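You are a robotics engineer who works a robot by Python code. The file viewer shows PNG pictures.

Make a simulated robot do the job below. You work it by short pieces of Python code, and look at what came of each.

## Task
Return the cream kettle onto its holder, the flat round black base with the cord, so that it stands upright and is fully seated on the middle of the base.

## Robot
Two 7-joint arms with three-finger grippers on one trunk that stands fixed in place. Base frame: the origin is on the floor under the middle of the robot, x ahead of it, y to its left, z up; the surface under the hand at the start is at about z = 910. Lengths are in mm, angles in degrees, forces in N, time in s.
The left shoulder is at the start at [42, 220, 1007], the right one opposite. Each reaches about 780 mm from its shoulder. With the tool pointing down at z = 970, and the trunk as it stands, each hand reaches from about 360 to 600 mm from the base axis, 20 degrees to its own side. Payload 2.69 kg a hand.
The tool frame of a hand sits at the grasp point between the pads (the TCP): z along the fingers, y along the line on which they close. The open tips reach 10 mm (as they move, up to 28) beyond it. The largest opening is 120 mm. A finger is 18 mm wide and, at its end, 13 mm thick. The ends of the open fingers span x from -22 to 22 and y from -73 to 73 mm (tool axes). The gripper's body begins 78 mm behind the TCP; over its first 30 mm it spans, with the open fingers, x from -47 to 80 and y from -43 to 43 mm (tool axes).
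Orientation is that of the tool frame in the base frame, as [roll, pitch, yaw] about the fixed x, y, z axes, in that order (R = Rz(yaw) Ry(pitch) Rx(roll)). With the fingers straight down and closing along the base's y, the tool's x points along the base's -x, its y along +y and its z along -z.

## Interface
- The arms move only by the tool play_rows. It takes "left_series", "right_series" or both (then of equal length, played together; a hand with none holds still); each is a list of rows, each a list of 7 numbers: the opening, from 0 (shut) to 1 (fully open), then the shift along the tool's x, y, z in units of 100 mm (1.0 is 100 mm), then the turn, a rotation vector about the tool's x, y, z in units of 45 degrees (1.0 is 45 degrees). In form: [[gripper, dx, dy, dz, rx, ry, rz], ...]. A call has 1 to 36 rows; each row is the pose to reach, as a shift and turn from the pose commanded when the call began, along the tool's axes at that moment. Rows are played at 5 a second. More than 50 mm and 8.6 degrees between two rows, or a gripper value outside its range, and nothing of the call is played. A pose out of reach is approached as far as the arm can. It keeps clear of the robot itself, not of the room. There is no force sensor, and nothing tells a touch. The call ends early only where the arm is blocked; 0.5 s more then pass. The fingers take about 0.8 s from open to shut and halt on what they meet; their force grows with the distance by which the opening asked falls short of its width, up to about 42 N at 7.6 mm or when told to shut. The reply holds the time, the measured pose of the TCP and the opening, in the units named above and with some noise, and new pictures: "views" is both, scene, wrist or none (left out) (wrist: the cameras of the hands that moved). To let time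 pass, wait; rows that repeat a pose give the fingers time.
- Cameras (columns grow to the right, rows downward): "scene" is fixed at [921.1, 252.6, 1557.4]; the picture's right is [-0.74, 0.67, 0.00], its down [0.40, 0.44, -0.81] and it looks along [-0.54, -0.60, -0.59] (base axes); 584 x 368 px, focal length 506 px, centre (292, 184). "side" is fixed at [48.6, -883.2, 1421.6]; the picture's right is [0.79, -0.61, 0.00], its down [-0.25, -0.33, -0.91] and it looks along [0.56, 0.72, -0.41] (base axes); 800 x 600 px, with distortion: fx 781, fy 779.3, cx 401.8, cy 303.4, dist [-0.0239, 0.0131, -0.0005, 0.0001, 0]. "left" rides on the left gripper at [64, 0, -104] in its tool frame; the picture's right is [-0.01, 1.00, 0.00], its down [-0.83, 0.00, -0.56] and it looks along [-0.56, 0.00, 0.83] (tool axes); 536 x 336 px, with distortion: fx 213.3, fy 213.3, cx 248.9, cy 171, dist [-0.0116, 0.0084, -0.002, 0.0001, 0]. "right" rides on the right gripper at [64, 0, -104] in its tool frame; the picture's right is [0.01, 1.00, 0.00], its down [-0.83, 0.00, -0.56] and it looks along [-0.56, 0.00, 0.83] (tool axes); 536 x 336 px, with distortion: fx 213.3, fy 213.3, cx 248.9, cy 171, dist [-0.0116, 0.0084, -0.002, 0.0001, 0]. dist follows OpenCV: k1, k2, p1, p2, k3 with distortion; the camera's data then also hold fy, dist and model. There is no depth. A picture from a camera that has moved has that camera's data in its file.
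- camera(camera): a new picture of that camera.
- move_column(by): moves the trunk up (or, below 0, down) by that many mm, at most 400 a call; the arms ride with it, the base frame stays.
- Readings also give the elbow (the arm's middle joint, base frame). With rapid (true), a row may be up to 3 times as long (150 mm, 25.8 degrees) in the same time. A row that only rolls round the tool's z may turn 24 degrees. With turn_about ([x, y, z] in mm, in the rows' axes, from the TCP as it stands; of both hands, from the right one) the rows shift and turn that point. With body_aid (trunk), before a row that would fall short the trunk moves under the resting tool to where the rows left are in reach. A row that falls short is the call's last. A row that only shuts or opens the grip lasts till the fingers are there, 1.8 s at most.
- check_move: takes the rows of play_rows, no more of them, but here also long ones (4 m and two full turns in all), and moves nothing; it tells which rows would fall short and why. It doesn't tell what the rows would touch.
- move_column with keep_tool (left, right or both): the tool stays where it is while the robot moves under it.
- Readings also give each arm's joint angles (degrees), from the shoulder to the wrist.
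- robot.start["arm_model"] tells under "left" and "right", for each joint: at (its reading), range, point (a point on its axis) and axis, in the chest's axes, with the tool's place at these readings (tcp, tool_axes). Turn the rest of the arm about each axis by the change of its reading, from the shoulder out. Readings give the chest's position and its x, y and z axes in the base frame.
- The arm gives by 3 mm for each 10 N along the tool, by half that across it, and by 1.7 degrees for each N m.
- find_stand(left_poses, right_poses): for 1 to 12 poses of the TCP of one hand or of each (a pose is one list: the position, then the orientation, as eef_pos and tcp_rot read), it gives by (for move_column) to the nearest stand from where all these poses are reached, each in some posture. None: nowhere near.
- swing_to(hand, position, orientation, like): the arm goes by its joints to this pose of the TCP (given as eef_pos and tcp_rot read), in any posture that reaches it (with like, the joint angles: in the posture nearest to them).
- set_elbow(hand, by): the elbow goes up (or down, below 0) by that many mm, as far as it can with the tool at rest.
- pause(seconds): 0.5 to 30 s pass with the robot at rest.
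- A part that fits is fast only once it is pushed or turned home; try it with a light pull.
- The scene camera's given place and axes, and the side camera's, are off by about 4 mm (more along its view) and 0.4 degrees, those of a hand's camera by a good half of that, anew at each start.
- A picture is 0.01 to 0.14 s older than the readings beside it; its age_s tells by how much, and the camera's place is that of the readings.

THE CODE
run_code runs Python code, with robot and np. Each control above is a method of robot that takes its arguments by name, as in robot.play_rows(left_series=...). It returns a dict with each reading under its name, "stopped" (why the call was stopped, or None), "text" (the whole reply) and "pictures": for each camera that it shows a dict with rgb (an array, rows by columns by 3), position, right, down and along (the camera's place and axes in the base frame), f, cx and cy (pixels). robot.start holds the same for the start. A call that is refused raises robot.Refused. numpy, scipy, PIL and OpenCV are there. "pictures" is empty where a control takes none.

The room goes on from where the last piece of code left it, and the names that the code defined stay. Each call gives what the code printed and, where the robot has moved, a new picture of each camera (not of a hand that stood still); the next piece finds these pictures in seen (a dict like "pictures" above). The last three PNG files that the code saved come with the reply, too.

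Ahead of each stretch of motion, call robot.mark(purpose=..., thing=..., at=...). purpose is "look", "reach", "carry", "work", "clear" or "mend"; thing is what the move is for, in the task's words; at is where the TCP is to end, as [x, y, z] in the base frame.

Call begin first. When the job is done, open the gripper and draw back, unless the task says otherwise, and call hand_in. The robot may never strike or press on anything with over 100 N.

Request:
begin()

```text
The code runs in /workdir/runs/start0.
t: 0.0
left_eef_pos: [281.5, -28.9, 1123.9]
left_tcp_rot: [-180.0, 0.0, -180.0]
left_opening: 120.1
left_joint angles: [169.6, 4.3, 86.1, 74.1, -34.0, -104.8, 75.6]
left_elbow: [205.1, 213.5, 1253.1]
right_eef_pos: [354.4, -389.3, 1124.8]
right_tcp_rot: [179.9, -0.1, 180.0]
right_opening: 120.1
right_joint angles: [169.6, -12.3, -72.6, 71.0, 36.2, -106.2, -57.8]
right_elbow: [203.8, -185.2, 1247.2]
trunk travel left (down, up): [-375.0, 63.0]
chest position: [23.7, -0.7, 1014.9]
chest axes: [[0.9264, 0.0002, -0.3764], [-0.0002, 1.0, 0.0], [0.3764, 0.0001, 0.9264]]
at 0 s; pictures: scene, right, left, side
```

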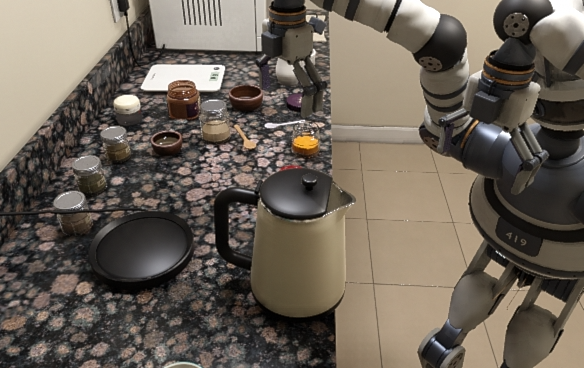

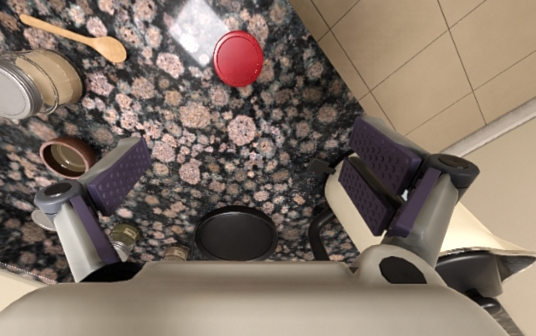

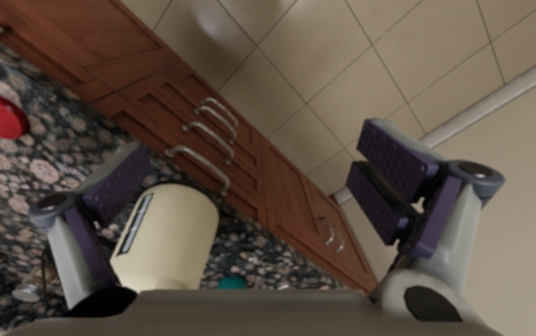

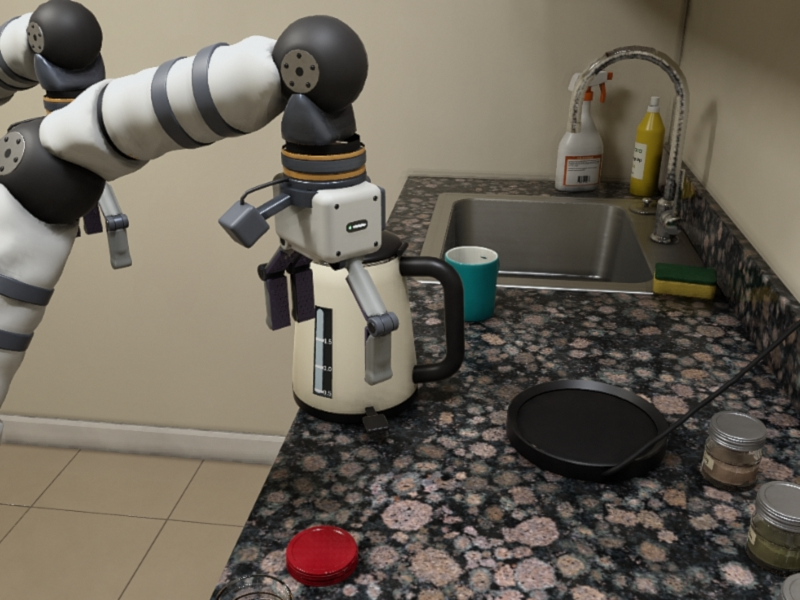

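```python
from PIL import Image
import cv2, json
print(robot.start.keys())
P0=robot.start['pictures']
for k,v in P0.items():
    print(k,{a:(b if a!='rgb' else b.shape) for a,b in v.items()})
print(robot.start['arm_model'])
def crop(p,box,s,name):
    im=Image.fromarray(p['rgb']).crop(box)
    im=im.resize((im.width*s,im.height*s),Image.BICUBIC); im.save(name)
crop(P0['scene'],(60,140,380,340),4,'a.png')
crop(P0['side'],(260,210,700,500),3,'b.png')
```

```text
dict_keys(['stopped', 'text', 't', 'left_eef_pos', 'left_tcp_rot', 'left_opening', 'left_joint angles', 'left_elbow', 'right_eef_pos', 'right_tcp_rot', 'right_opening', 'right_joint angles', 'right_elbow', 'trunk travel left (down, up)', 'chest position', 'chest axes', 'pictures', 'arm_model'])
scene {'position': array([ 921.1,  252.6, 1557.4]), 'right': array([-0.7414,  0.671 ,  0.    ]), 'down': array([ 0.398 ,  0.4398, -0.8051]), 'along': array([-0.5403, -0.5969, -0.5931]), 'f': 505.5, 'cx': 292.0, 'cy': 184.0, 'age_s': 0.065, 'rgb': (368, 584, 3)}
right {'position': array([ 289.3, -388.8, 1226.6]), 'right': array([-0.0058,  1.    , -0.    ]), 'down': array([0.8319, 0.0048, 0.555 ]), 'along': array([ 0.555 ,  0.0032, -0.8319]), 'f': 213.3, 'cx': 248.9, 'cy': 171.0, 'fy': 213.3, 'dist': array([-0.0116,  0.0084, -0.002 ,  0.0001,  0.    ]), 'model': 'radial', 'age_s': 0.02, 'rgb': (336, 536, 3)}
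left {'position': array([ 216.2,  -27.4, 1228.1]), 'right': array([3.9e-03, 1.0e+00, 3.0e-04]), 'down': array([ 0.8309, -0.0033,  0.5563]), 'along': array([ 0.5563, -0.002 , -0.8309]), 'f': 213.3, 'cx': 248.9, 'cy': 171.0, 'fy': 213.3, 'dist': array([-0.0116,  0.0084, -0.002 ,  0.0001,  0.    ]), 'model': 'radial', 'age_s': 0.034, 'rgb': (336, 536, 3)}
side {'position': array([  48.6, -883.2, 1421.6]), 'right': array([ 0.7932, -0.609 ,  0.    ]), 'down': array([-0.2498, -0.3254, -0.912 ]), 'along': array([ 0.5554,  0.7234, -0.4102]), 'f': 781.0, 'cx': 401.8, 'cy': 303.4, 'fy': 779.3, 'dist': array([-0.0239,  0.0131, -0.0005,  0.0001,  0.    ]), 'model': 'radial', 'age_s': 0.064, 'rgb': (600, 800, 3)}
{'left': {'at': [169.6, 4.31, 86.08, 74.09, -34.03, -104.79, 75.59], 'range': [[-66.0, 170.0], [-23.0, 147.0], [-147.0, 147.0], [2.0, 144.0], [-164.0, 164.0], [-115.0, 115.0], [-172.0, 172.0]], 'point': [[20.0, 154.2, 0.0], [20.0, 220.2, 0.0], [35.7, 226.8, 85.7], [74.7, 213.9, 287.3], [89.9, 143.2, 341.8], [113.2, -27.9, 401.7], [133.9, -28.0, 350.8]], 'axis': [[0.0, -1.0, 0.0], [-0.9836, 0.0, 0.1806], [-0.1801, -0.0752, -0.9808], [0.9803, 0.0682, -0.1852], [-0.1271, 0.9361, -0.3279], [-0.897, -0.2496, -0.3649], [-0.3769, 0.0006, 0.9262]], 'slides': [False, False, False, False, False, False, False], 'tcp': [196.2, -28.1, 197.6], 'tool_axes': [[-0.9262, -0.0008, -0.3769], [-0.0005, 1.0, -0.0009], [0.3769, -0.0006, -0.9262]]}, 'right': {'at': [169.6, -12.3, -72.65, 71.04, 36.16, -106.15, -57.81], 'range': [[-66.0, 170.0], [-23.0, 147.0], [-147.0, 147.0], [2.0, 144.0], [-164.0, 164.0], [-115.0, 115.0], [-172.0, 172.0]], 'point': [[20.0, -154.2, 0.0], [20.0, -220.2, 0.0], [35.4, -201.6, 84.0], [80.7, -184.6, 284.0], [114.2, -240.2, 347.1], [181.7, -388.8, 429.5], [202.4, -388.8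, 378.5]], 'axis': [[0.0, -1.0, 0.0], [0.9836, 0.0, -0.1806], [0.1764, 0.2131, 0.961], [0.9273, 0.2914, -0.2349], [0.3695, -0.8127, 0.4505], [-0.7839, -0.533, -0.3186], [0.3765, 0.0, -0.9264]], 'slides': [False, False, False, False, False, False, False], 'tcp': [264.7, -388.8, 225.3], 'tool_axes': [[-0.9264, -0.0002, -0.3765], [-0.0002, 1.0, -0.0001], [0.3765, 0.0, -0.9264]]}}
at 0 s; pictures: a.png, b.png
```

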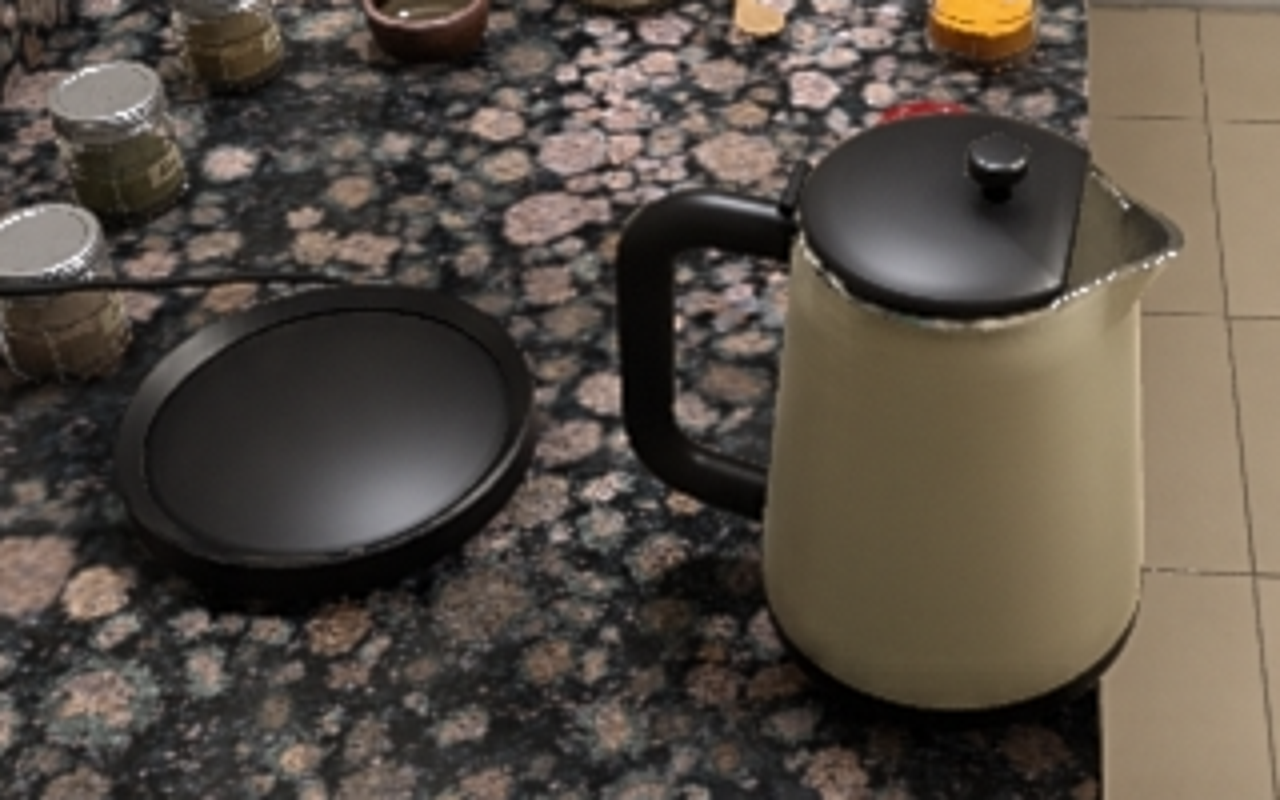

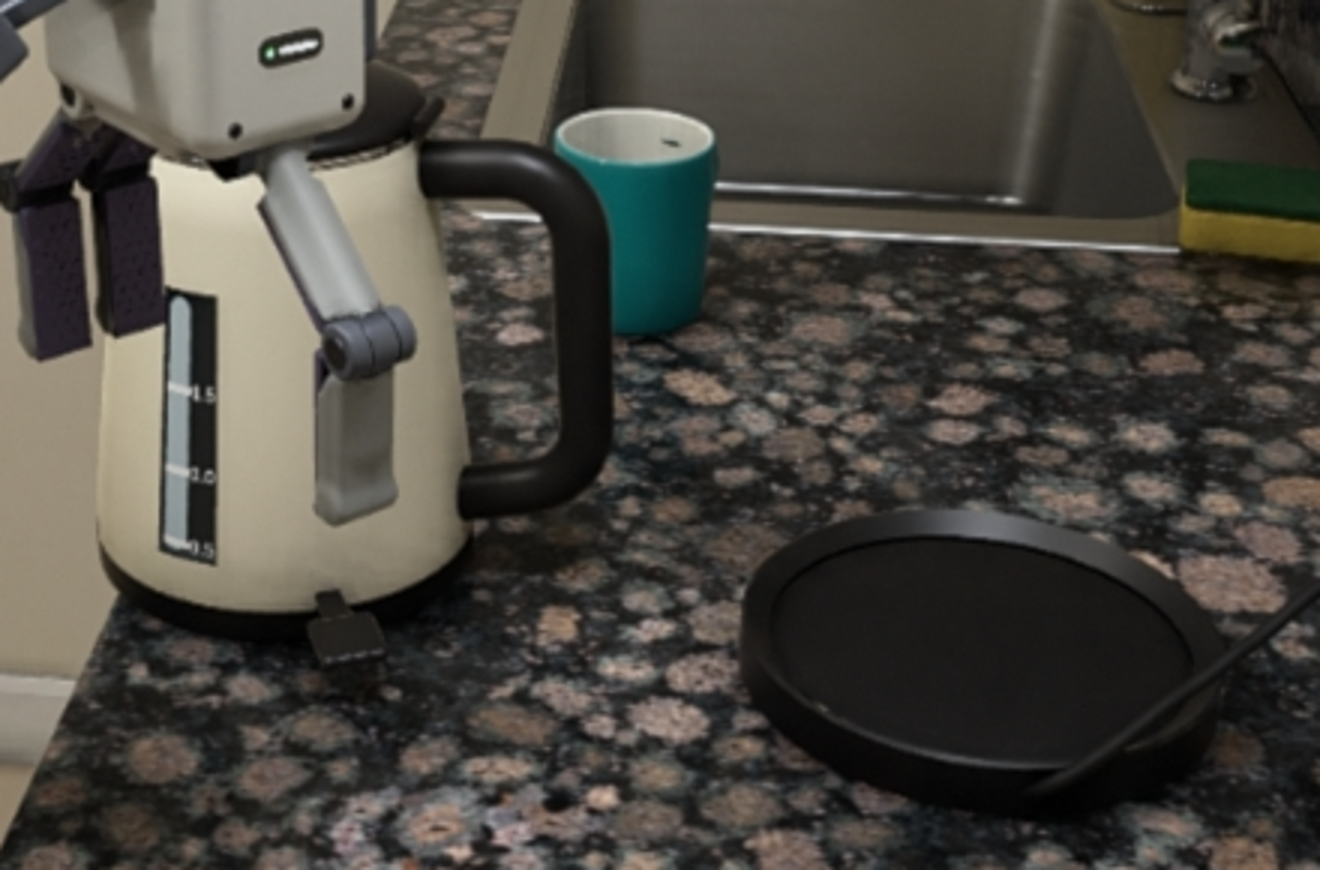

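```python
from scipy.spatial.transform import Rotation as Rot
from scipy.optimize import least_squares
def Kmat(p): return np.array([[p['f'],0,p['cx']],[0,p.get('fy',p['f']),p['cy']],[0,0,1.]])
def Rc(p): 
    M=np.array([p['right'],p['down'],p['along']]); u,s,vt=np.linalg.svd(M); return u@vt
def proj(p,X):
    X=np.atleast_2d(np.array(X,float)); c=(X-p['position'])@Rc(p).T
    uv,_=cv2.projectPoints(c,np.zeros(3),np.zeros(3),Kmat(p),np.array(p.get('dist',np.zeros(5)),float))
    return uv.reshape(-1,2)
def ray(p,uv):
    n=cv2.undistortPoints(np.array([[uv]],float),Kmat(p),np.array(p.get('dist',np.zeros(5)),float)).ravel()
    d=Rc(p).T@np.array([n[0],n[1],1]); return d/np.linalg.norm(d)
def onz(p,uv,z):
    d=ray(p,uv); return p['position']+d*(z-p['position'][2])/d[2]
def tri(obs):
    A=np.zeros((3,3));b=np.zeros(3)
    for p,uv in obs:
        d=ray(p,uv);M=np.eye(3)-np.outer(d,d);A+=M;b+=M@p['position']
    X=np.linalg.solve(A,b)
    return X,[np.round(proj(p,X)[0]-uv,1) for p,uv in obs]
def view(p,box,s,name,pts=None,lines=None,gain=1.0,gamma=1.0,grid=0):
    a=p['rgb'][box[1]:box[3],box[0]:box[2]].astype(float)/255
    a=np.clip((a*gain)**gamma,0,1)
    a=cv2.resize((a*255).astype(np.uint8),None,fx=s,fy=s,interpolation=cv2.INTER_CUBIC)
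    a=np.ascontiguousarray(a)
    T=lambda uv:((np.array(uv)+0.5-np.array(box[:2]))*s-0.5)
    if grid:
        for x in range((box[0]//grid+1)*grid,box[2],grid):
            X=int(round(T([x,0])[0])); cv2.line(a,(X,0),(X,8),(0,255,255),1); cv2.putText(a,str(x),(X-12,20),0,0.4,(0,255,255),1)
        for y in range((box[1]//grid+1)*grid,box[3],grid):
            Y=int(round(T([0,y])[1])); cv2.line(a,(0,Y),(8,Y),(0,255,255),1); cv2.putText(a,str(y),(10,Y+4),0,0.4,(0,255,255),1)
    cols=[(255,0,0),(0,255,0),(0,128,255),(255,255,0),(255,0,255),(0,255,255)]
    for i,L in enumerate(lines or []):
        q=T(proj(p,L)); 
        for pt in q: cv2.circle(a,(int(round(pt[0])),int(round(pt[1]))),1,cols[i%6],-1)
    for pt in (pts if pts is not None else []):
        q=T(pt); cv2.circle(a,(int(round(q[0])),int(round(q[1]))),3,(255,0,0),1)
    Image.fromarray(a).save(name)
view(P0['scene'],(80,195,205,305),9,'a.png',gamma=0.6,grid=10)
view(P0['side'],(495,365,685,495),7,'b.png',gamma=0.6,grid=10)
view(P0['right'],(170,140,536,336),4,'c.png',gamma=0.7,grid=20)
```

```text
at 0 s; pictures: a.png, b.png, c.png
```

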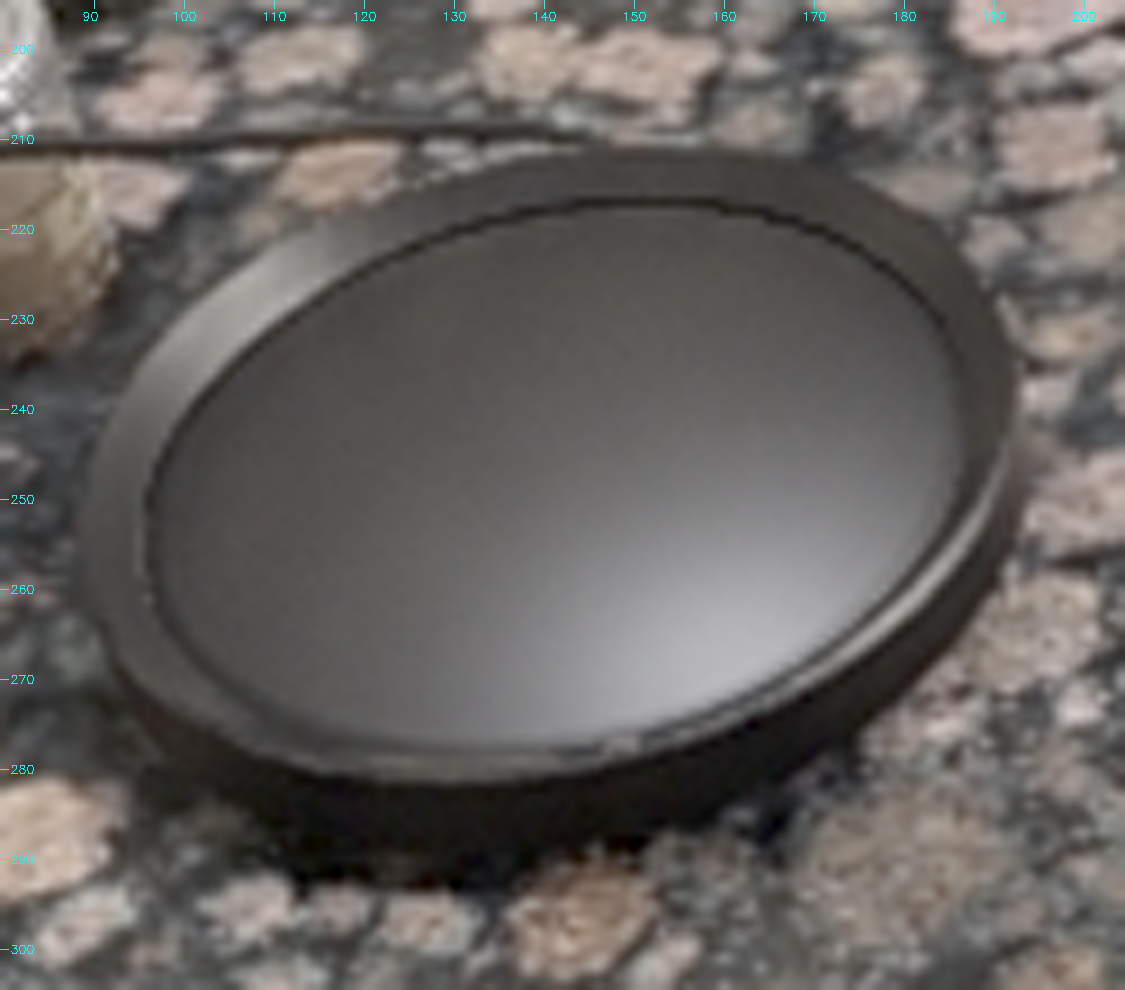

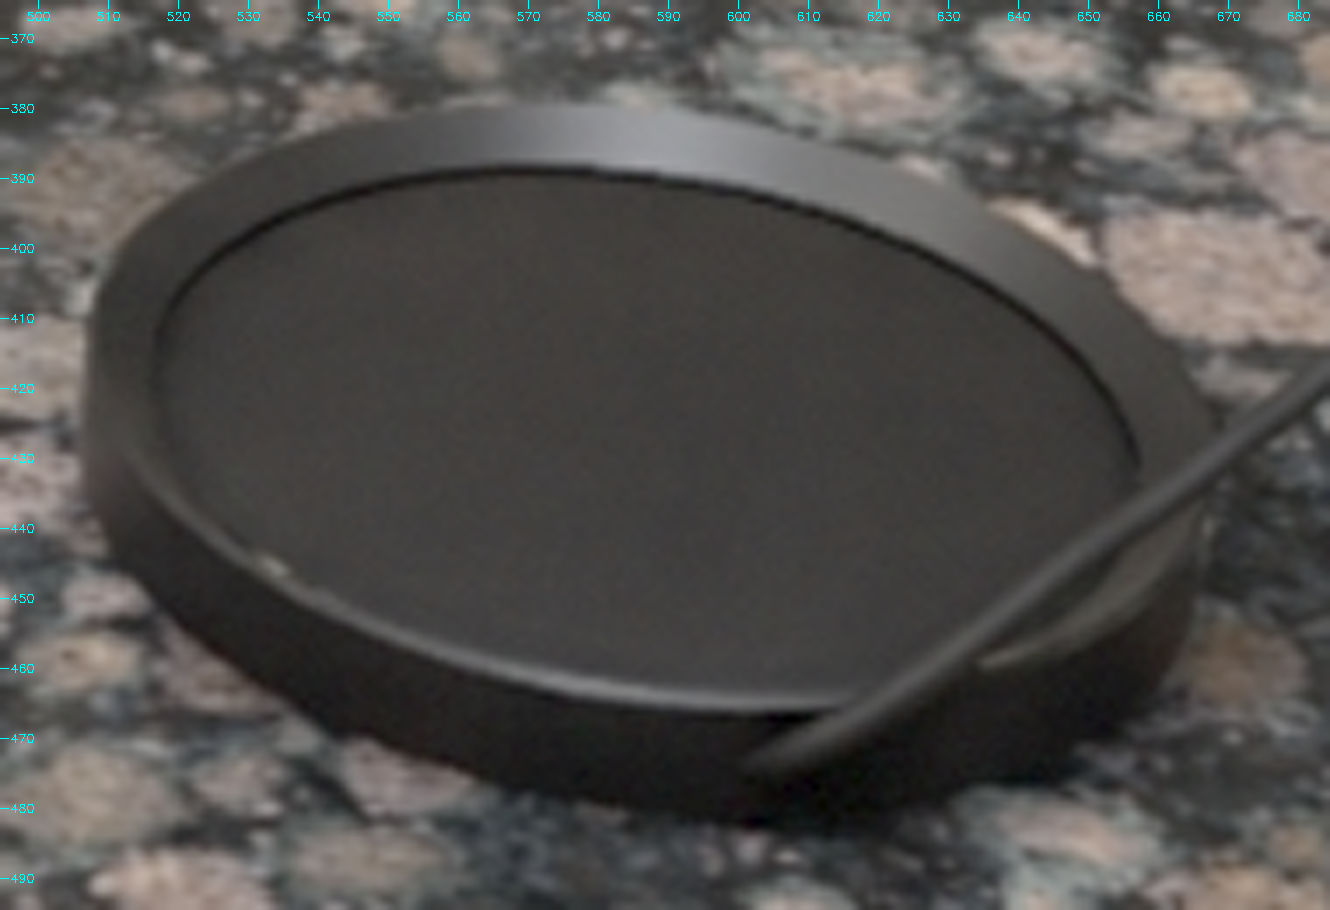

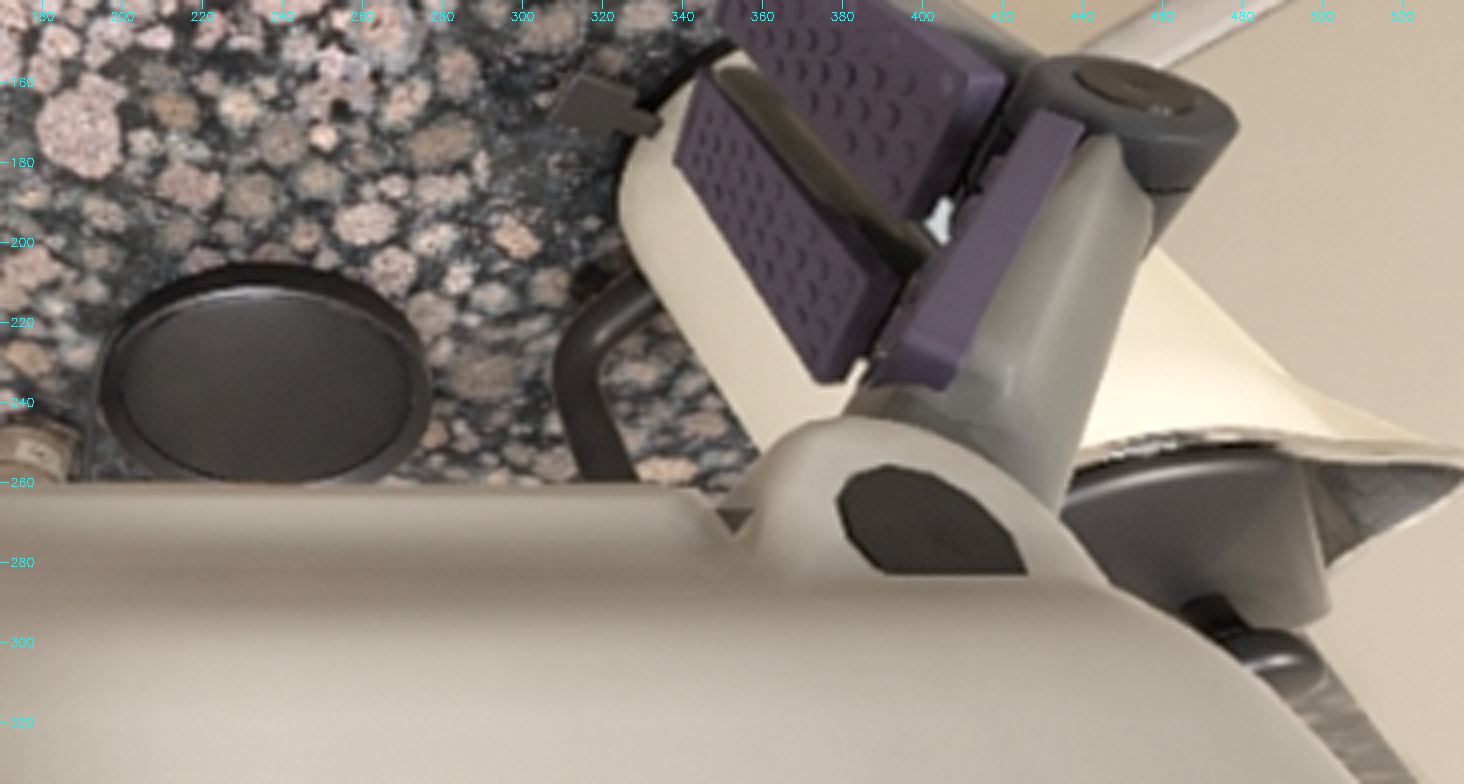

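```python
def uvs(L,org,s): return (np.array(L,float)+0.5)/s-0.5+np.array(org)
sc_out=uvs([(640,147),(760,152),(850,178),(930,222),(985,280),(1015,370),(940,585),(850,662),(750,718),(600,768),(450,785),(300,770),(180,718),(110,635),(80,540),(100,440),(170,335),(300,235),(450,172)],(80,195),9)
sc_in=uvs([(640,203),(760,212),(850,248),(920,300),(960,400),(500,222),(350,275),(230,365),(160,470),(150,540),(175,630),(250,712)],(80,195),9)
sd_out=uvs([(560,103),(700,110),(850,147),(1000,210),(1120,300),(1200,400),(400,120),(250,160),(140,228),(92,320),(150,490),(300,603),(450,668),(600,700),(750,711),(1000,668),(1130,600)],(495,365),7)
sd_in=uvs([(540,170),(700,183),(850,222),(1000,295),(1100,385),(1140,460),(400,183),(280,218),(190,285),(158,360)],(495,365),7)
r_out=uvs([(260,284),(180,300),(120,340),(97,390),(110,435),(160,475),(340,295),(400,335),(430,390),(415,440),(370,475)],(170,140),4)
r_in=uvs([(122,390),(140,435),(200,472),(260,482),(340,470),(400,425),(412,385)],(170,140),4)
def fitc(obs,x0,zfix=None):
    def res(x):
        z=x[2] if zfix is None else zfix
        r=[]
        for p,U in obs:
            for uv in U:
                q=onz(p,uv,z); r.append(np.hypot(q[0]-x[0],q[1]-x[1])-x[3])
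        return np.array(r)
    s=least_squares(res,x0); return np.round(s.x,1),np.round(np.std(s.fun),2)
S,D,RR,LL=P0['scene'],P0['side'],P0['right'],P0['left']
print('outer',fitc([(S,sc_out),(D,sd_out),(RR,r_out)],[600,-400,930,85]))
print('inner',fitc([(S,sc_in),(D,sd_in),(RR,r_in)],[600,-400,925,75]))
for z in (925,930,935):
  for n,p,U in (('S',S,sc_out),('D',D,sd_out),('R',RR,r_out)): print(z,n,fitc([(p,U)],[600,-400,z,85],z))
view(S,(205,160,365,330),6,'a.png',gamma=0.7,grid=10)
view(D,(280,225,480,445),5,'b.png',gamma=0.7,grid=10)
view(LL,(0,130,300,336),4,'c.png',gamma=0.7,grid=20)
```

```text
outer (array([ 671.9, -415.1,  938.1,   90.4]), np.float64(5.31))
inner (array([ 671.9, -415.7,  930.5,   79.1]), np.float64(5.49))
925 S (array([ 670.1, -432.6,  923.9,   93.2]), np.float64(0.95))
925 D (array([ 691.2, -399.5,  925. ,   92. ]), np.float64(1.46))
925 R (array([ 673.5, -415.6,  906.6,   89.9]), np.float64(1.32))
930 S (array([ 672. , -427.1, 1076.4,   92.5]), np.float64(0.95))
930 D (array([ 684.8, -404.4,  929.1,   91.1]), np.float64(1.44))
930 R (array([ 667.1, -415.1,  925.4,   88.4]), np.float64(1.29))
935 S (array([ 674. , -421.7,  933.9,   91.7]), np.float64(0.94))
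935 D (array([ 678.3, -409.3,  932.8,   90.2]), np.float64(1.43))
935 R (array([ 660.7, -414.7,  898. ,   86.9]), np.float64(1.27))
at 0 s; pictures: a.png, b.png, c.png
```

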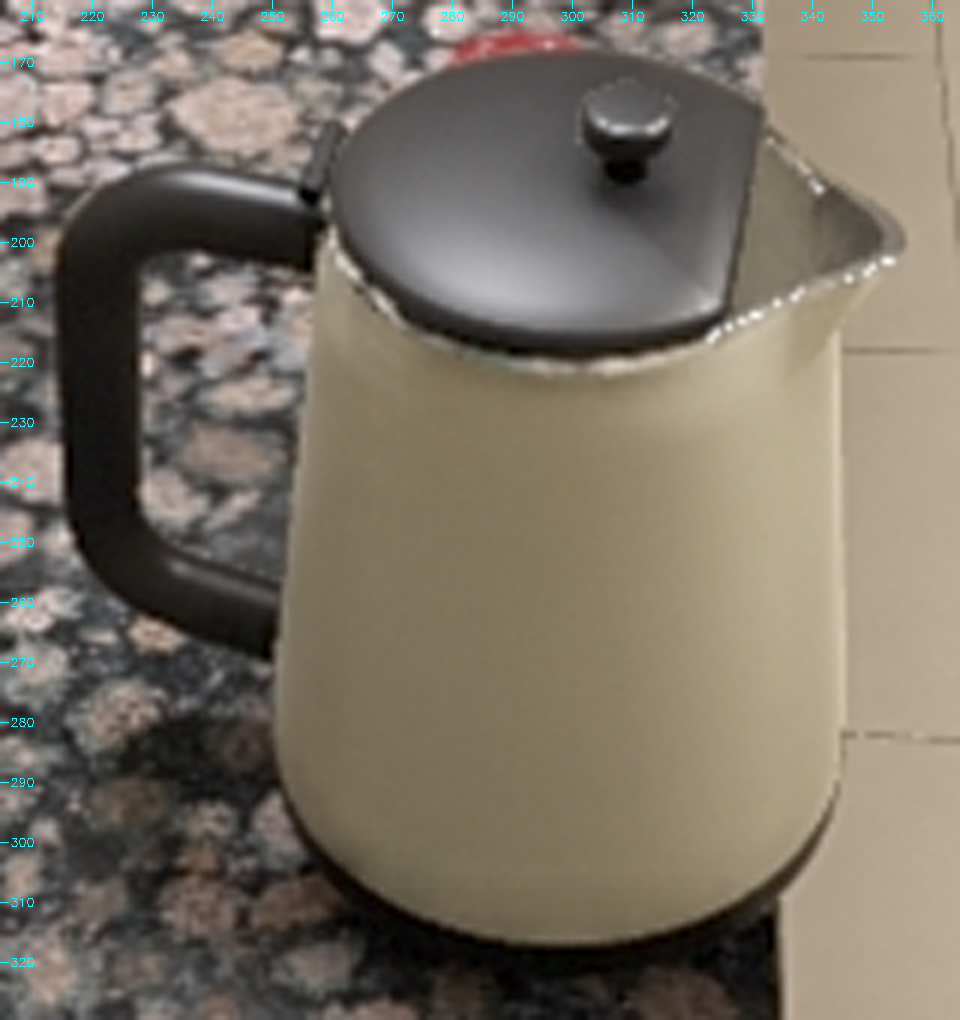

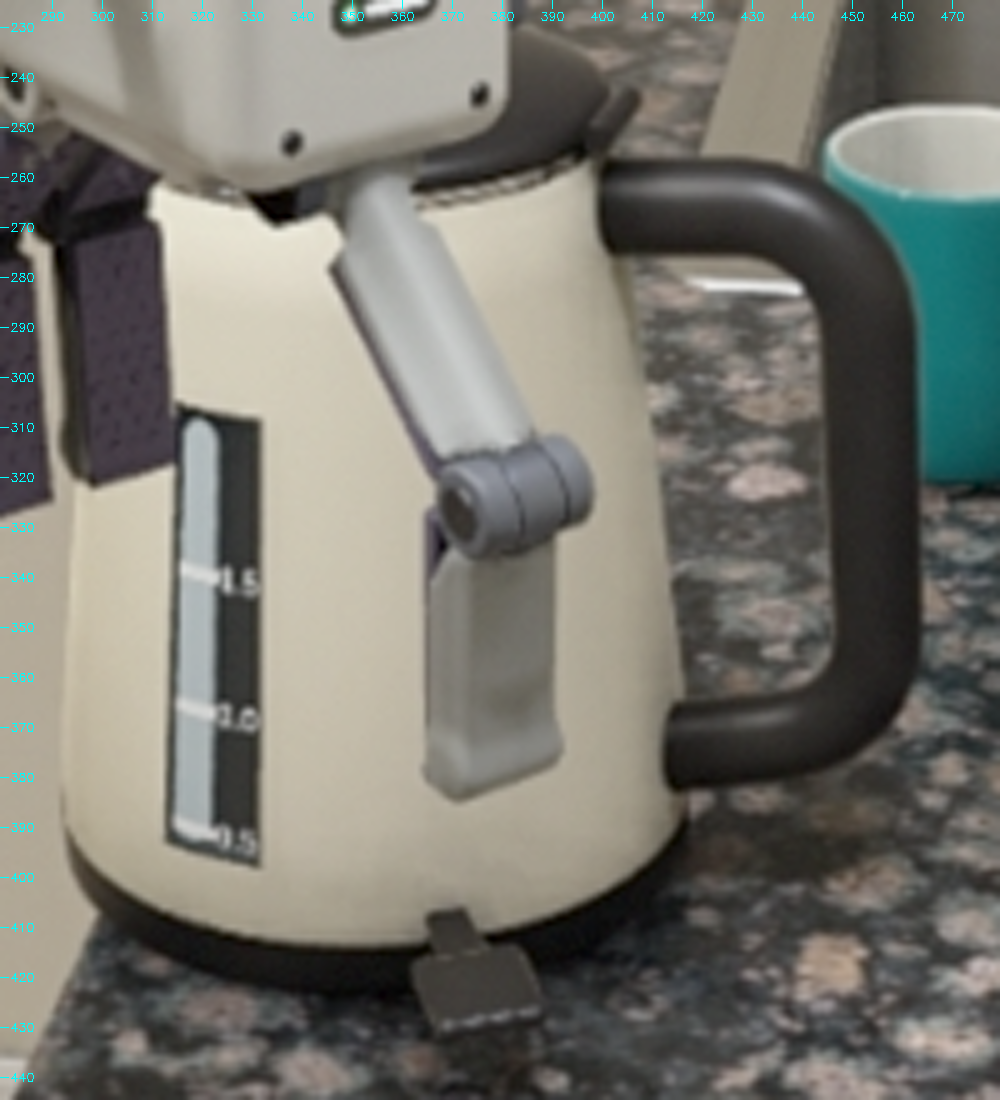

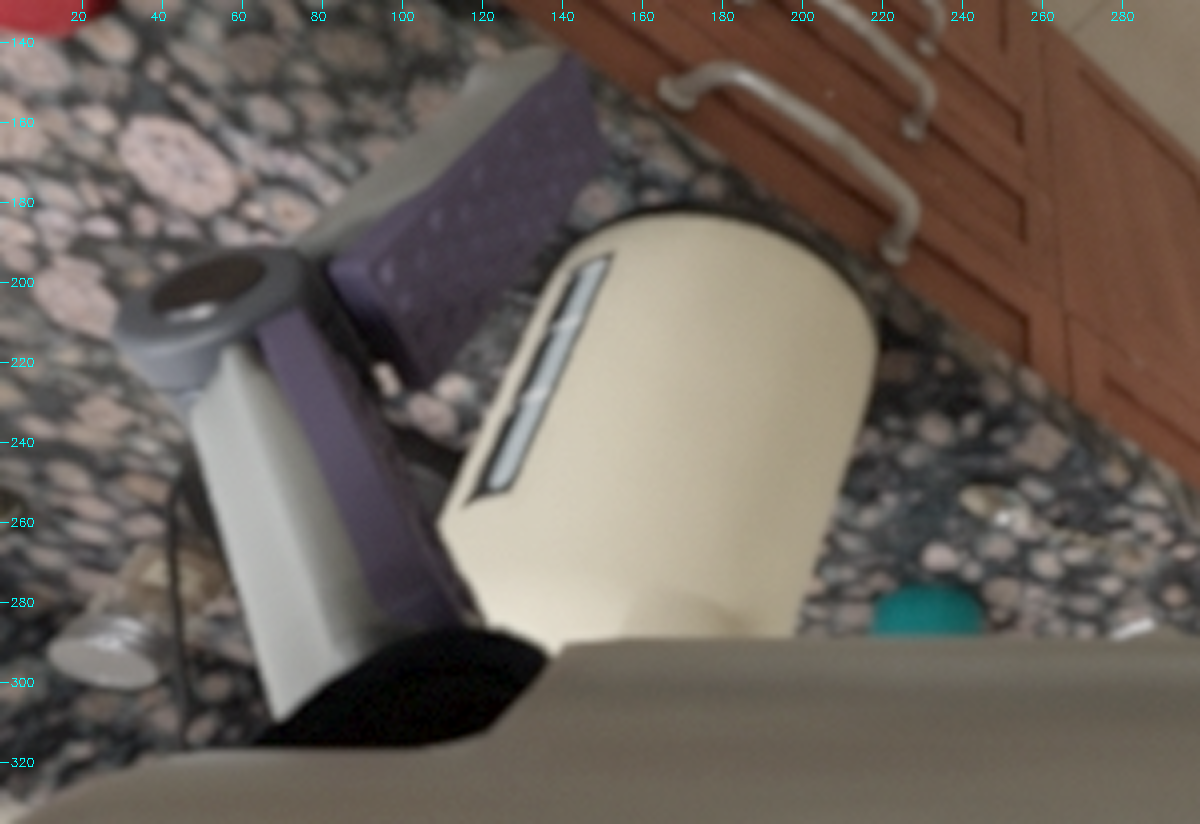

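```python
def rect(p,z=910,xr=(250,950),yr=(-750,50),res=1.0):
    xs=np.arange(xr[1],xr[0],-res); ys=np.arange(yr[1],yr[0],-res)
    XX,YY=np.meshgrid(xs,ys,indexing='ij')
    W=np.stack([XX,YY,np.full_like(XX,z,dtype=float)],-1).reshape(-1,3)
    c=(W-p['position'])@Rc(p).T
    x=c[:,0]/c[:,2];y=c[:,1]/c[:,2];r2=x*x+y*y
    k=p.get('dist',np.zeros(5))
    xd=x*(1+k[0]*r2+k[1]*r2*r2)+2*k[2]*x*y+k[3]*(r2+2*x*x)
    yd=y*(1+k[0]*r2+k[1]*r2*r2)+k[2]*(r2+2*y*y)+2*k[3]*x*y
    u=(p['f']*xd+p['cx']);v=(p.get('fy',p['f'])*yd+p['cy'])
    u[c[:,2]<=0]=-10
    return cv2.remap(p['rgb'],u.reshape(XX.shape).astype(np.float32),v.reshape(XX.shape).astype(np.float32),cv2.INTER_CUBIC)
ims=[rect(p) for p in (S,D,RR,LL)]
Image.fromarray(np.vstack([np.hstack(ims[:2]),np.hstack(ims[2:])])).save('a.png')
```

```text
at 0 s; pictures: a.png
```

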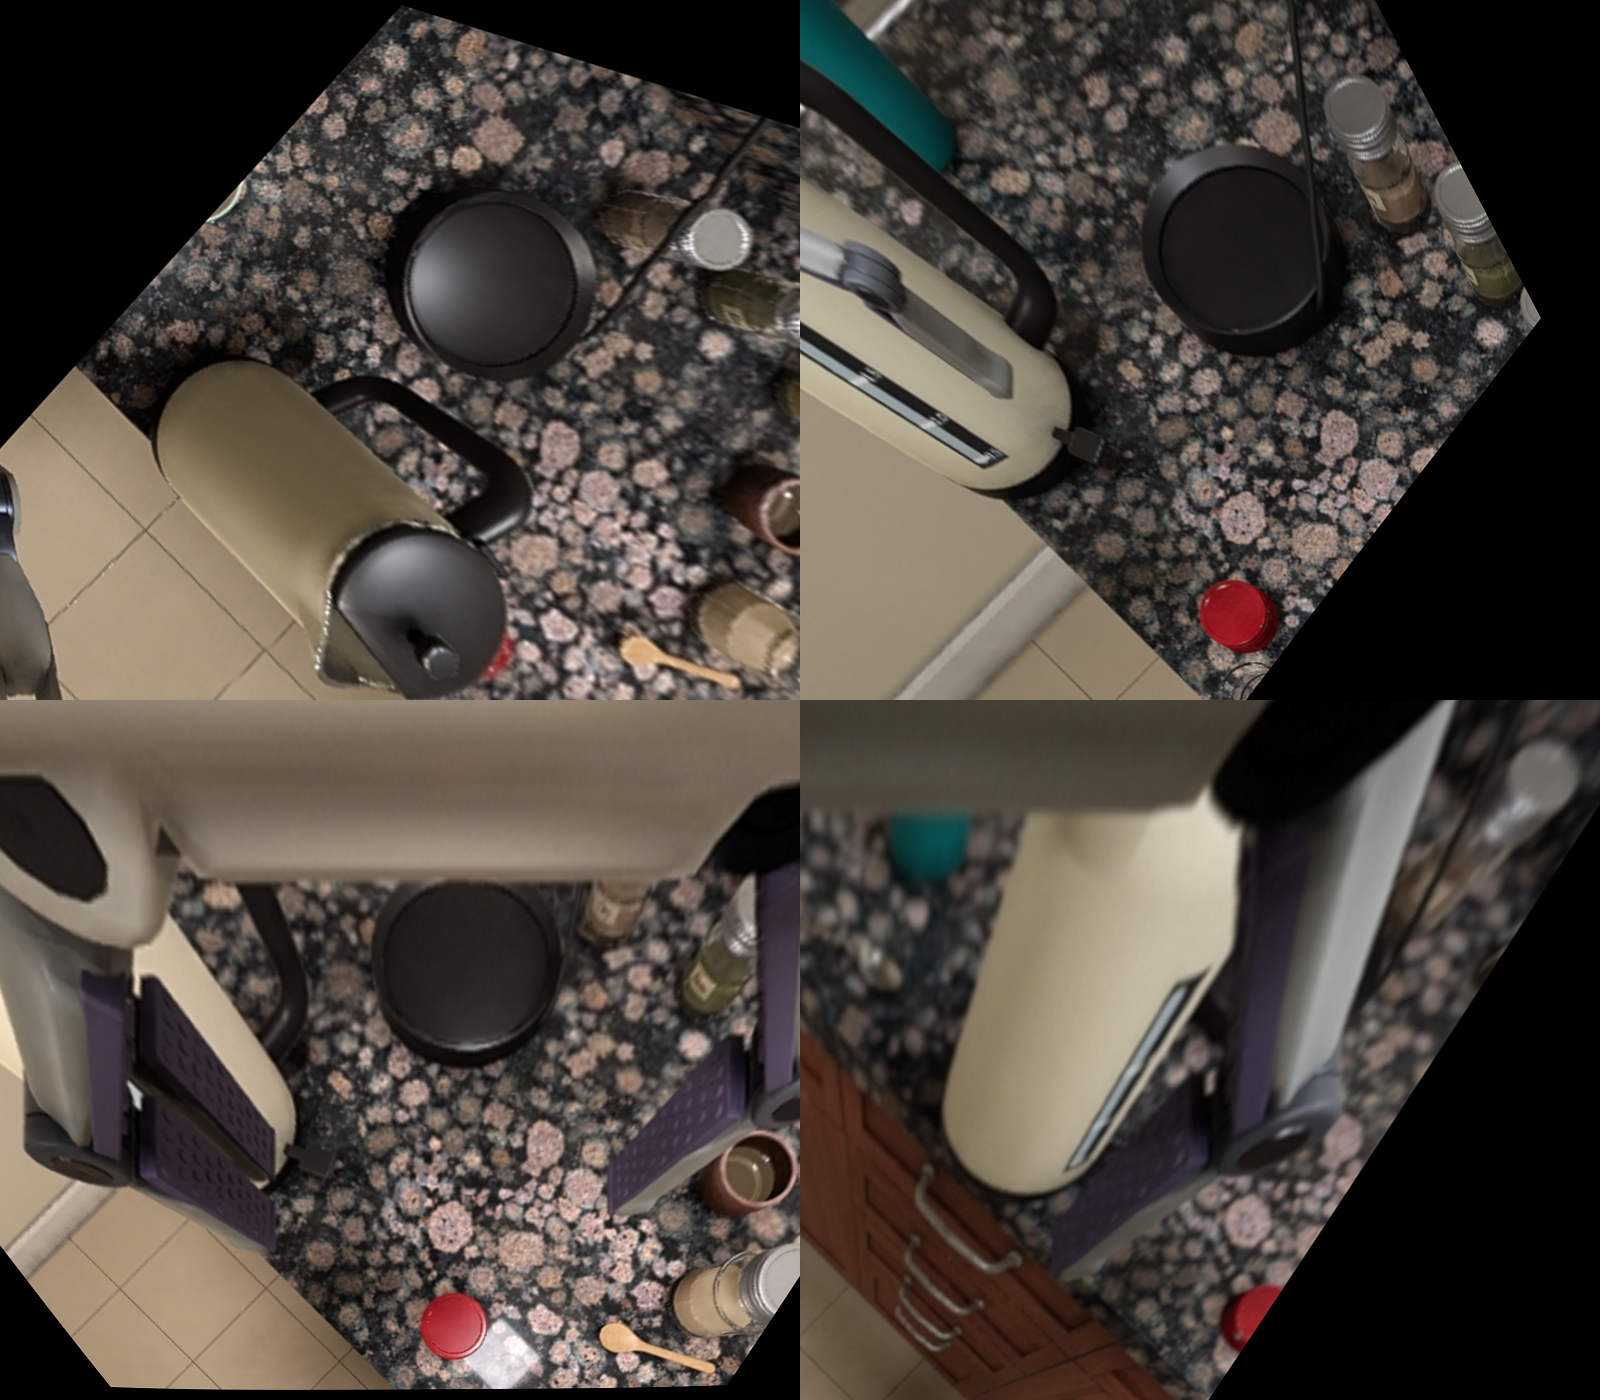

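```python
def gray(im): 
    g=cv2.cvtColor(im,cv2.COLOR_RGB2GRAY).astype(np.float32); g=cv2.GaussianBlur(g,(0,0),1.5); return g-cv2.GaussianBlur(g,(0,0),12)
def matches(pa,pb,z=910,xr=(250,950),yr=(-750,50),h=24,sr=28,step=24,thr=0.8):
    A0=rect(pa,z,xr,yr);B0=rect(pb,z,xr,yr);A=gray(A0);B=gray(B0);out=[]
    for i in range(h+sr,A.shape[0]-h-sr,step):
        for j in range(h+sr,A.shape[1]-h-sr,step):
            if (A0[i-h:i+h,j-h:j+h].sum(-1)==0).any(): continue
            t=A[i-h:i+h,j-h:j+h]
            if t.std()<9: continue
            m=cv2.matchTemplate(B[i-h-sr:i+h+sr,j-h-sr:j+h+sr],t,cv2.TM_CCOEFF_NORMED)
            _,mx,_,(b,a)=cv2.minMaxLoc(m)
            if mx<thr or a in(0,2*sr) or b in (0,2*sr): continue
            da=0.5*(m[a-1,b]-m[a+1,b])/(m[a-1,b]-2*m[a,b]+m[a+1,b]); db=0.5*(m[a,b-1]-m[a,b+1])/(m[a,b-1]-2*m[a,b]+m[a,b+1])
            Wa=np.array([xr[1]-i,yr[1]-j,z]);Wb=np.array([xr[1]-(i+a+da-sr),yr[1]-(j+b+db-sr),z])
            out.append((proj(pa,Wa)[0],proj(pb,Wb)[0],Wa,Wb-Wa,mx))
    return out
cams={'S':S,'D':D,'R':RR,'L':LL}
M={}
for a,b in [('S','D'),('S','R'),('D','R'),('L','R'),('L','S'),('L','D')]:
    M[a,b]=matches(cams[a],cams[b],xr=(150,1000),yr=(-850,150))
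    if M[a,b]:
        d=np.array([m[3] for m in M[a,b]]); print(a,b,len(d),np.median(d,0).round(1),d.std(0).round(1))
    else: print(a,b,0)
```

```text
S D 177 [ 9.1 19.   0. ] [10.1 15.6  0. ]
S R 166 [ 1.6 15.2  0. ] [8.8 9.4 0. ]
D R 190 [-10.4  -7.9   0. ] [3.7 3.6 0. ]
L R 48 [-5.6 -2.5  0. ] [1.9 0.4 0. ]
L S 44 [ 2.1 -6.8  0. ] [14.8 16.5  0. ]
L D 66 [3.  5.2 0. ] [7.6 9.8 0. ]
at 0 s; pictures: none, as the robot has not moved
```

```python
def adj(p,x):
    q=dict(p); R=Rc(p)@Rot.from_rotvec(np.radians(x[3:6])).as_matrix().T
    q['position']=p['position']+x[:3]; q['right'],q['down'],q['along']=R; return q
def onzN(p,U,z):
    n=cv2.undistortPoints(np.array(U,float).reshape(-1,1,2),Kmat(p),np.array(p.get('dist',np.zeros(5)),float)).reshape(-1,2)
    d=np.c_[n,np.ones(len(n))]@Rc(p); return p['position']+d*((z-p['position'][2])/d[:,2])[:,None]
names=['S','D','R','L']
sig={'S':(3,0.3),'D':(3,0.3),'R':(1.6,0.25),'L':(1.6,0.25)}
MM={k:(np.array([m[0] for m in v]),np.array([m[1] for m in v])) for k,v in M.items() if v}
def bres(x,keep=None,w=1.0,split=False):
    C={n:adj(cams[n],x[6*i:6*i+6]) for i,n in enumerate(names)}; z=x[24]; r=[];rs={}
    for k,(Ua,Ub) in MM.items():
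        e=(onzN(C[k[0]],Ua,z)-onzN(C[k[1]],Ub,z))[:,:2]
        rs[k]=e
        if keep is not None: e=e[keep[k]]
        r.append(e.ravel()*w)
    if split: return rs
    for i,n in enumerate(names): r.append(x[6*i:6*i+3]/sig[n][0]); r.append(x[6*i+3:6*i+6]/sig[n][1])
    r.append([(z-910)/5]); return np.concatenate(r)
x=np.r_[np.zeros(24),910]
s=least_squares(bres,x,loss='cauchy',f_scale=2.0);x=s.x
for it in range(3):
    rs=bres(x,split=True); keep={k:np.linalg.norm(e,axis=1)<2.0 for k,e in rs.items()}
    s=least_squares(bres,x,args=(keep,1.0));x=s.x
rs=bres(x,split=True)
for k in rs: print(k,keep[k].sum(),len(keep[k]),rs[k][keep[k]].std(0).round(2))
print(x[:24].reshape(4,6).round(2),x[24])
cov=np.linalg.inv(s.jac.T@s.jac);print(np.sqrt(np.diag(cov)).round(2))
xcal=x.copy()
C={n:adj(cams[n],x[6*i:6*i+6]) for i,n in enumerate(names)}
print('outer',fitc([(C['S'],sc_out),(C['D'],sd_out),(C['R'],r_out)],[600,-400,930,85]))
print('inner',fitc([(C['S'],sc_in),(C['D'],sd_in),(C['R'],r_in)],[600,-400,925,75]))
```

```text
('S', 'D') 114 177 [0.22 0.2 ]
('S', 'R') 92 166 [0.29 0.26]
('D', 'R') 156 190 [0.19 0.25]
('L', 'R') 36 48 [0.35 0.3 ]
('L', 'S') 1 44 [0. 0.]
('L', 'D') 32 66 [0.63 0.53]
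[[-1.56 -2.38 -3.45  0.58  0.05  0.15]
 [-2.78 -3.65 -2.49 -0.01  0.07 -0.04]
 [ 2.36  1.28  3.78  0.03  0.05  0.  ]
 [-1.13  0.43 -2.02 -0.2  -0.02 -0.12]] 909.3271778202155
[2.12 1.93 1.68 0.06 0.04 0.1  1.67 2.03 1.25 0.04 0.03 0.1  1.06 1.13
 1.07 0.07 0.06 0.11 1.13 1.21 1.12 0.08 0.07 0.11 1.35]
outer (array([ 675.7, -412.8,  930.5,   90.3]), np.float64(1.57))
inner (array([ 675.9, -413.1,  924.2,   78.8]), np.float64(0.73))
at 0 s; pictures: none, as the robot has not moved
```

```python
k_s=uvs([(280,780),(310,850),(380,905),(470,938),(570,946),(680,932),(770,885),(830,810)],(205,160),6)
k_d=uvs([(68,840),(110,890),(200,928),(300,945),(400,945),(520,925),(620,882),(680,820)],(280,225),5)
k_l=uvs([(570,255),(620,224),(690,212),(770,228),(830,265),(870,320)],(0,130),4)
k_r=uvs([(735,55),(690,80),(655,112),(625,170)],(170,140),4)
print('kettle bottom band',fitc([(C['S'],k_s),(C['D'],k_d),(C['L'],k_l),(C['R'],k_r)],[540,-190,925,75]))
print('knob',tri([(C['S'],uvs([(628,108)],(205,160),6)[0]),(C['R'],uvs([(1265,668)],(170,140),4)[0])]))
print('spout',tri([(C['S'],uvs([(903,240)],(205,160),6)[0]),(C['R'],uvs([(1470,470)],(170,140),4)[0])]))
print('hinge',tri([(C['S'],uvs([(323,163)],(205,160),6)[0]),(C['D'],uvs([(613,118)],(280,225),5)[0])]))
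print('switch',tri([(C['R'],uvs([(590,103)],(170,140),4)[0]),(C['D'],uvs([(478,985)],(280,225),5)[0])]))
# handle centreline points
hs=uvs([(300,228),(250,217),(190,208),(140,222),(105,262),(98,330),(101,420),(104,500),(125,560),(170,592),(220,610),(265,628)],(205,160),6)
hd=uvs([(620,205),(680,205),(750,208),(810,228),(855,275),(870,340),(874,450),(877,560),(875,650),(850,705),(800,733),(740,740),(690,745)],(280,225),5)
hr=uvs([(640,295),(600,320),(578,360),(580,400),(595,445),(608,475)],(170,140),4)
kc=fitc([(C['S'],k_s),(C['D'],k_d),(C['L'],k_l),(C['R'],k_r)],[540,-190,925,75])[0]
def onplane(p,uv,c,ang):
    n=np.array([-np.sin(np.radians(ang)),np.cos(np.radians(ang)),0]);d=ray(p,uv)
    t=(np.r_[c[:2],0]-p['position'])@n/(d@n);X=p['position']+t*d
    return np.array([(X[:2]-c[:2])@[np.cos(np.radians(ang)),np.sin(np.radians(ang))],X[2]])
for ang in (-25,-30,-35,-40,-45):
    print(ang,[np.mean([onplane(C[n],u,kc,ang)[0] for u in U]).round(1) for n,U in (('S',hs[5:8]),('D',hd[5:9]),('R',hr[3:]))])
```

```text
kettle bottom band (array([ 521.9, -169.2,  925.3,   80. ]), np.float64(0.92))
knob (array([ 511.57978596, -160.90160785, 1133.12913496]), [array([0.4, 0. ]), array([-0.7,  0.2])])
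spout (array([ 473.68623263, -107.61044131, 1104.76041384]), [array([-1. ,  0.2]), array([ 2.4, -0.3])])
hinge (array([ 559.8043448 , -218.17207486, 1108.53058003]), [array([-0.2,  0. ]), array([-0.3,  0. ])])
switch (array([ 477.6984508 , -274.4342884 ,  934.42390009]), [array([-0.1,  0.3]), array([-0.4,  0.3])])
-25 [np.float64(117.9), np.float64(129.1), np.float64(168.1)]
-30 [np.float64(117.1), np.float64(126.3), np.float64(155.6)]
-35 [np.float64(117.3), np.float64(124.5), np.float64(145.9)]
-40 [np.float64(118.3), np.float64(123.7), np.float64(138.3)]
-45 [np.float64(120.3), np.float64(123.8), np.float64(132.4)]
at 0 s; pictures: none, as the robot has not moved
```

```python
for ang in (-48,-50,-52,-54,-56):
    print(ang,[np.mean([onplane(C[n],u,kc,ang)[0] for u in U]).round(1) for n,U in (('S',hs[5:8]),('D',hd[5:9]),('R',hr[3:]))])
for n,U in (('S',hs),('D',hd),('R',hr)):
    print(n,[tuple(onplane(C[n],u,kc,-52).round(0)) for u in U])
# thickness
for n,pts,org,s in (('D',[(700,158),(700,253),(826,450),(920,450),(740,698),(740,785),(602,160),(603,250),(670,705),(668,788)],(280,225),5),('S',[(58,380),(140,380),(230,170),(230,257)],(205,160),6)):
    print(n,[tuple(onplane(C[n],u,kc,-52).round(0)) for u in uvs(pts,org,s)])
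```

```text
-48 [np.float64(121.9), np.float64(124.3), np.float64(129.6)]
-50 [np.float64(123.3), np.float64(124.9), np.float64(127.9)]
-52 [np.float64(124.8), np.float64(125.6), np.float64(126.5)]
-54 [np.float64(126.5), np.float64(126.5), np.float64(125.2)]
-56 [np.float64(128.4), np.float64(127.5), np.float64(124.2)]
S [(np.float64(68.0), np.float64(1088.0)), (np.float64(81.0), np.float64(1089.0)), (np.float64(96.0), np.float64(1090.0)), (np.float64(109.0), np.float64(1084.0)), (np.float64(119.0), np.float64(1069.0)), (np.float64(123.0), np.float64(1046.0)), (np.float64(125.0), np.float64(1015.0)), (np.float64(126.0), np.float64(986.0)), (np.float64(122.0), np.float64(964.0)), (np.float64(110.0), np.float64(954.0)), (np.float64(96.0), np.float64(949.0)), (np.float64(83.0), np.float64(945.0))]
D [(np.float64(64.0), np.float64(1087.0)), (np.float64(78.0), np.float64(1089.0)), (np.float64(95.0), np.float64(1089.0)), (np.float64(109.0), np.float64(1086.0)), (np.float64(120.0), np.float64(1075.0)), (np.float64(124.0), np.float64(1059.0)), (np.float64(125.0), np.float64(1031.0)), (np.float64(127.0), np.float64(1003.0)), (np.float64(127.0), np.float64(979.0)), (np.float64(121.0), np.float64(963.0)), (np.float64(109.0), np.float64(953.0)), (np.float64(94.0), np.float64(949.0)), (np.float64(82.0), np.float64(946.0))]
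R [(np.float64(85.0), np.float64(946.0)), (np.float64(107.0), np.float64(949.0)), (np.float64(123.0), np.float64(965.0)), (np.float64(127.0), np.float64(985.0)), (np.float64(127.0), np.float64(1008.0)), (np.float64(125.0), np.float64(1023.0))]
D [(np.float64(83.0), np.float64(1101.0)), (np.float64(83.0), np.float64(1077.0)), (np.float64(114.0), np.float64(1030.0)), (np.float64(136.0), np.float64(1033.0)), (np.float64(94.0), np.float64(961.0)), (np.float64(94.0), np.float64(937.0)), (np.float64(60.0), np.float64(1098.0)), (np.float64(60.0), np.float64(1075.0)), (np.float64(76.0), np.float64(957.0)), (np.float64(76.0), np.float64(933.0))]
S [(np.float64(136.0), np.float64(1027.0)), (np.float64(113.0), np.float64(1031.0)), (np.float64(85.0), np.float64(1103.0)), (np.float64(87.0), np.float64(1076.0))]
at 0 s; pictures: none, as the robot has not moved
```

```python
def T_of(pos,rpy):
    T=np.eye(4);T[:3,:3]=Rot.from_euler('xyz',rpy,degrees=True).as_matrix();T[:3,3]=pos;return T
T0=T_of(robot.start['right_eef_pos'],robot.start['right_tcp_rot'])
view(RR,(20,100,500,300),3,'a.png',gamma=0.7,grid=20)
# cord: planes from two cameras
cs=[(143,210),(120,209.3),(100,210),(60,211),(30,212),(2,213)]
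cd=[(603,474),(630,458),(660,438),(700,406),(750,366),(798,326)]
dd=[ray(C['D'],u) for u in cd]
for u in cs:
    best=None
    for i in range(len(cd)-1):
        for t in np.linspace(0,1,60):
            v=np.array(cd[i])*(1-t)+np.array(cd[i+1])*t
            X,e=tri([(C['S'],np.array(u,float)),(C['D'],v)]); er=np.abs(e).sum()
            if best is None or er<best[0]: best=(er,X.round(0),v.round(0))
    print(u,best)
print('jar1 top',tri([(C['S'],np.array([69,200.])),(C['D'],np.array([738,427.]))]))
print('jar2 top',tri([(C['S'],np.array([86,163.])),(C['D'],np.array([785,499.]))]))
print('bigjar top',tri([(C['S'],np.array([213,106.])),(C['R'],np.array([3,88.]))]))
view(S,(0,0,340,240),4,'b.png',gamma=0.7,grid=20)
```

```text
(143, 210) (np.float64(0.1), array([ 629., -493.,  932.]), array([616., 466.]))
(120, 209.3) (np.float64(0.2), array([ 668., -504.,  948.]), array([650., 445.]))
(100, 210) (np.float64(0.4), array([ 701., -509.,  961.]), array([675., 426.]))
(60, 211) (np.float64(0.5), array([ 764., -519.,  988.]), array([721., 389.]))
(30, 212) (np.float64(0.1), array([ 807., -525., 1005.]), array([751., 365.]))
(2, 213) (np.float64(0.0), array([ 846., -530., 1021.]), array([776., 344.]))
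jar1 top (array([ 735.02846347, -559.69506969,  972.10597335]), [array([0.1, 0. ]), array([ 0.1, -0. ])])
jar2 top (array([ 660.84578652, -651.08768537,  973.27401159]), [array([0.5, 0.2]), array([ 1.1, -0.5])])
bigjar top (array([ 347.46379458, -653.17860356,  990.52482544]), [array([0.5, 0.6]), array([-1.9,  0.7])])
at 0 s; pictures: a.png, b.png
```

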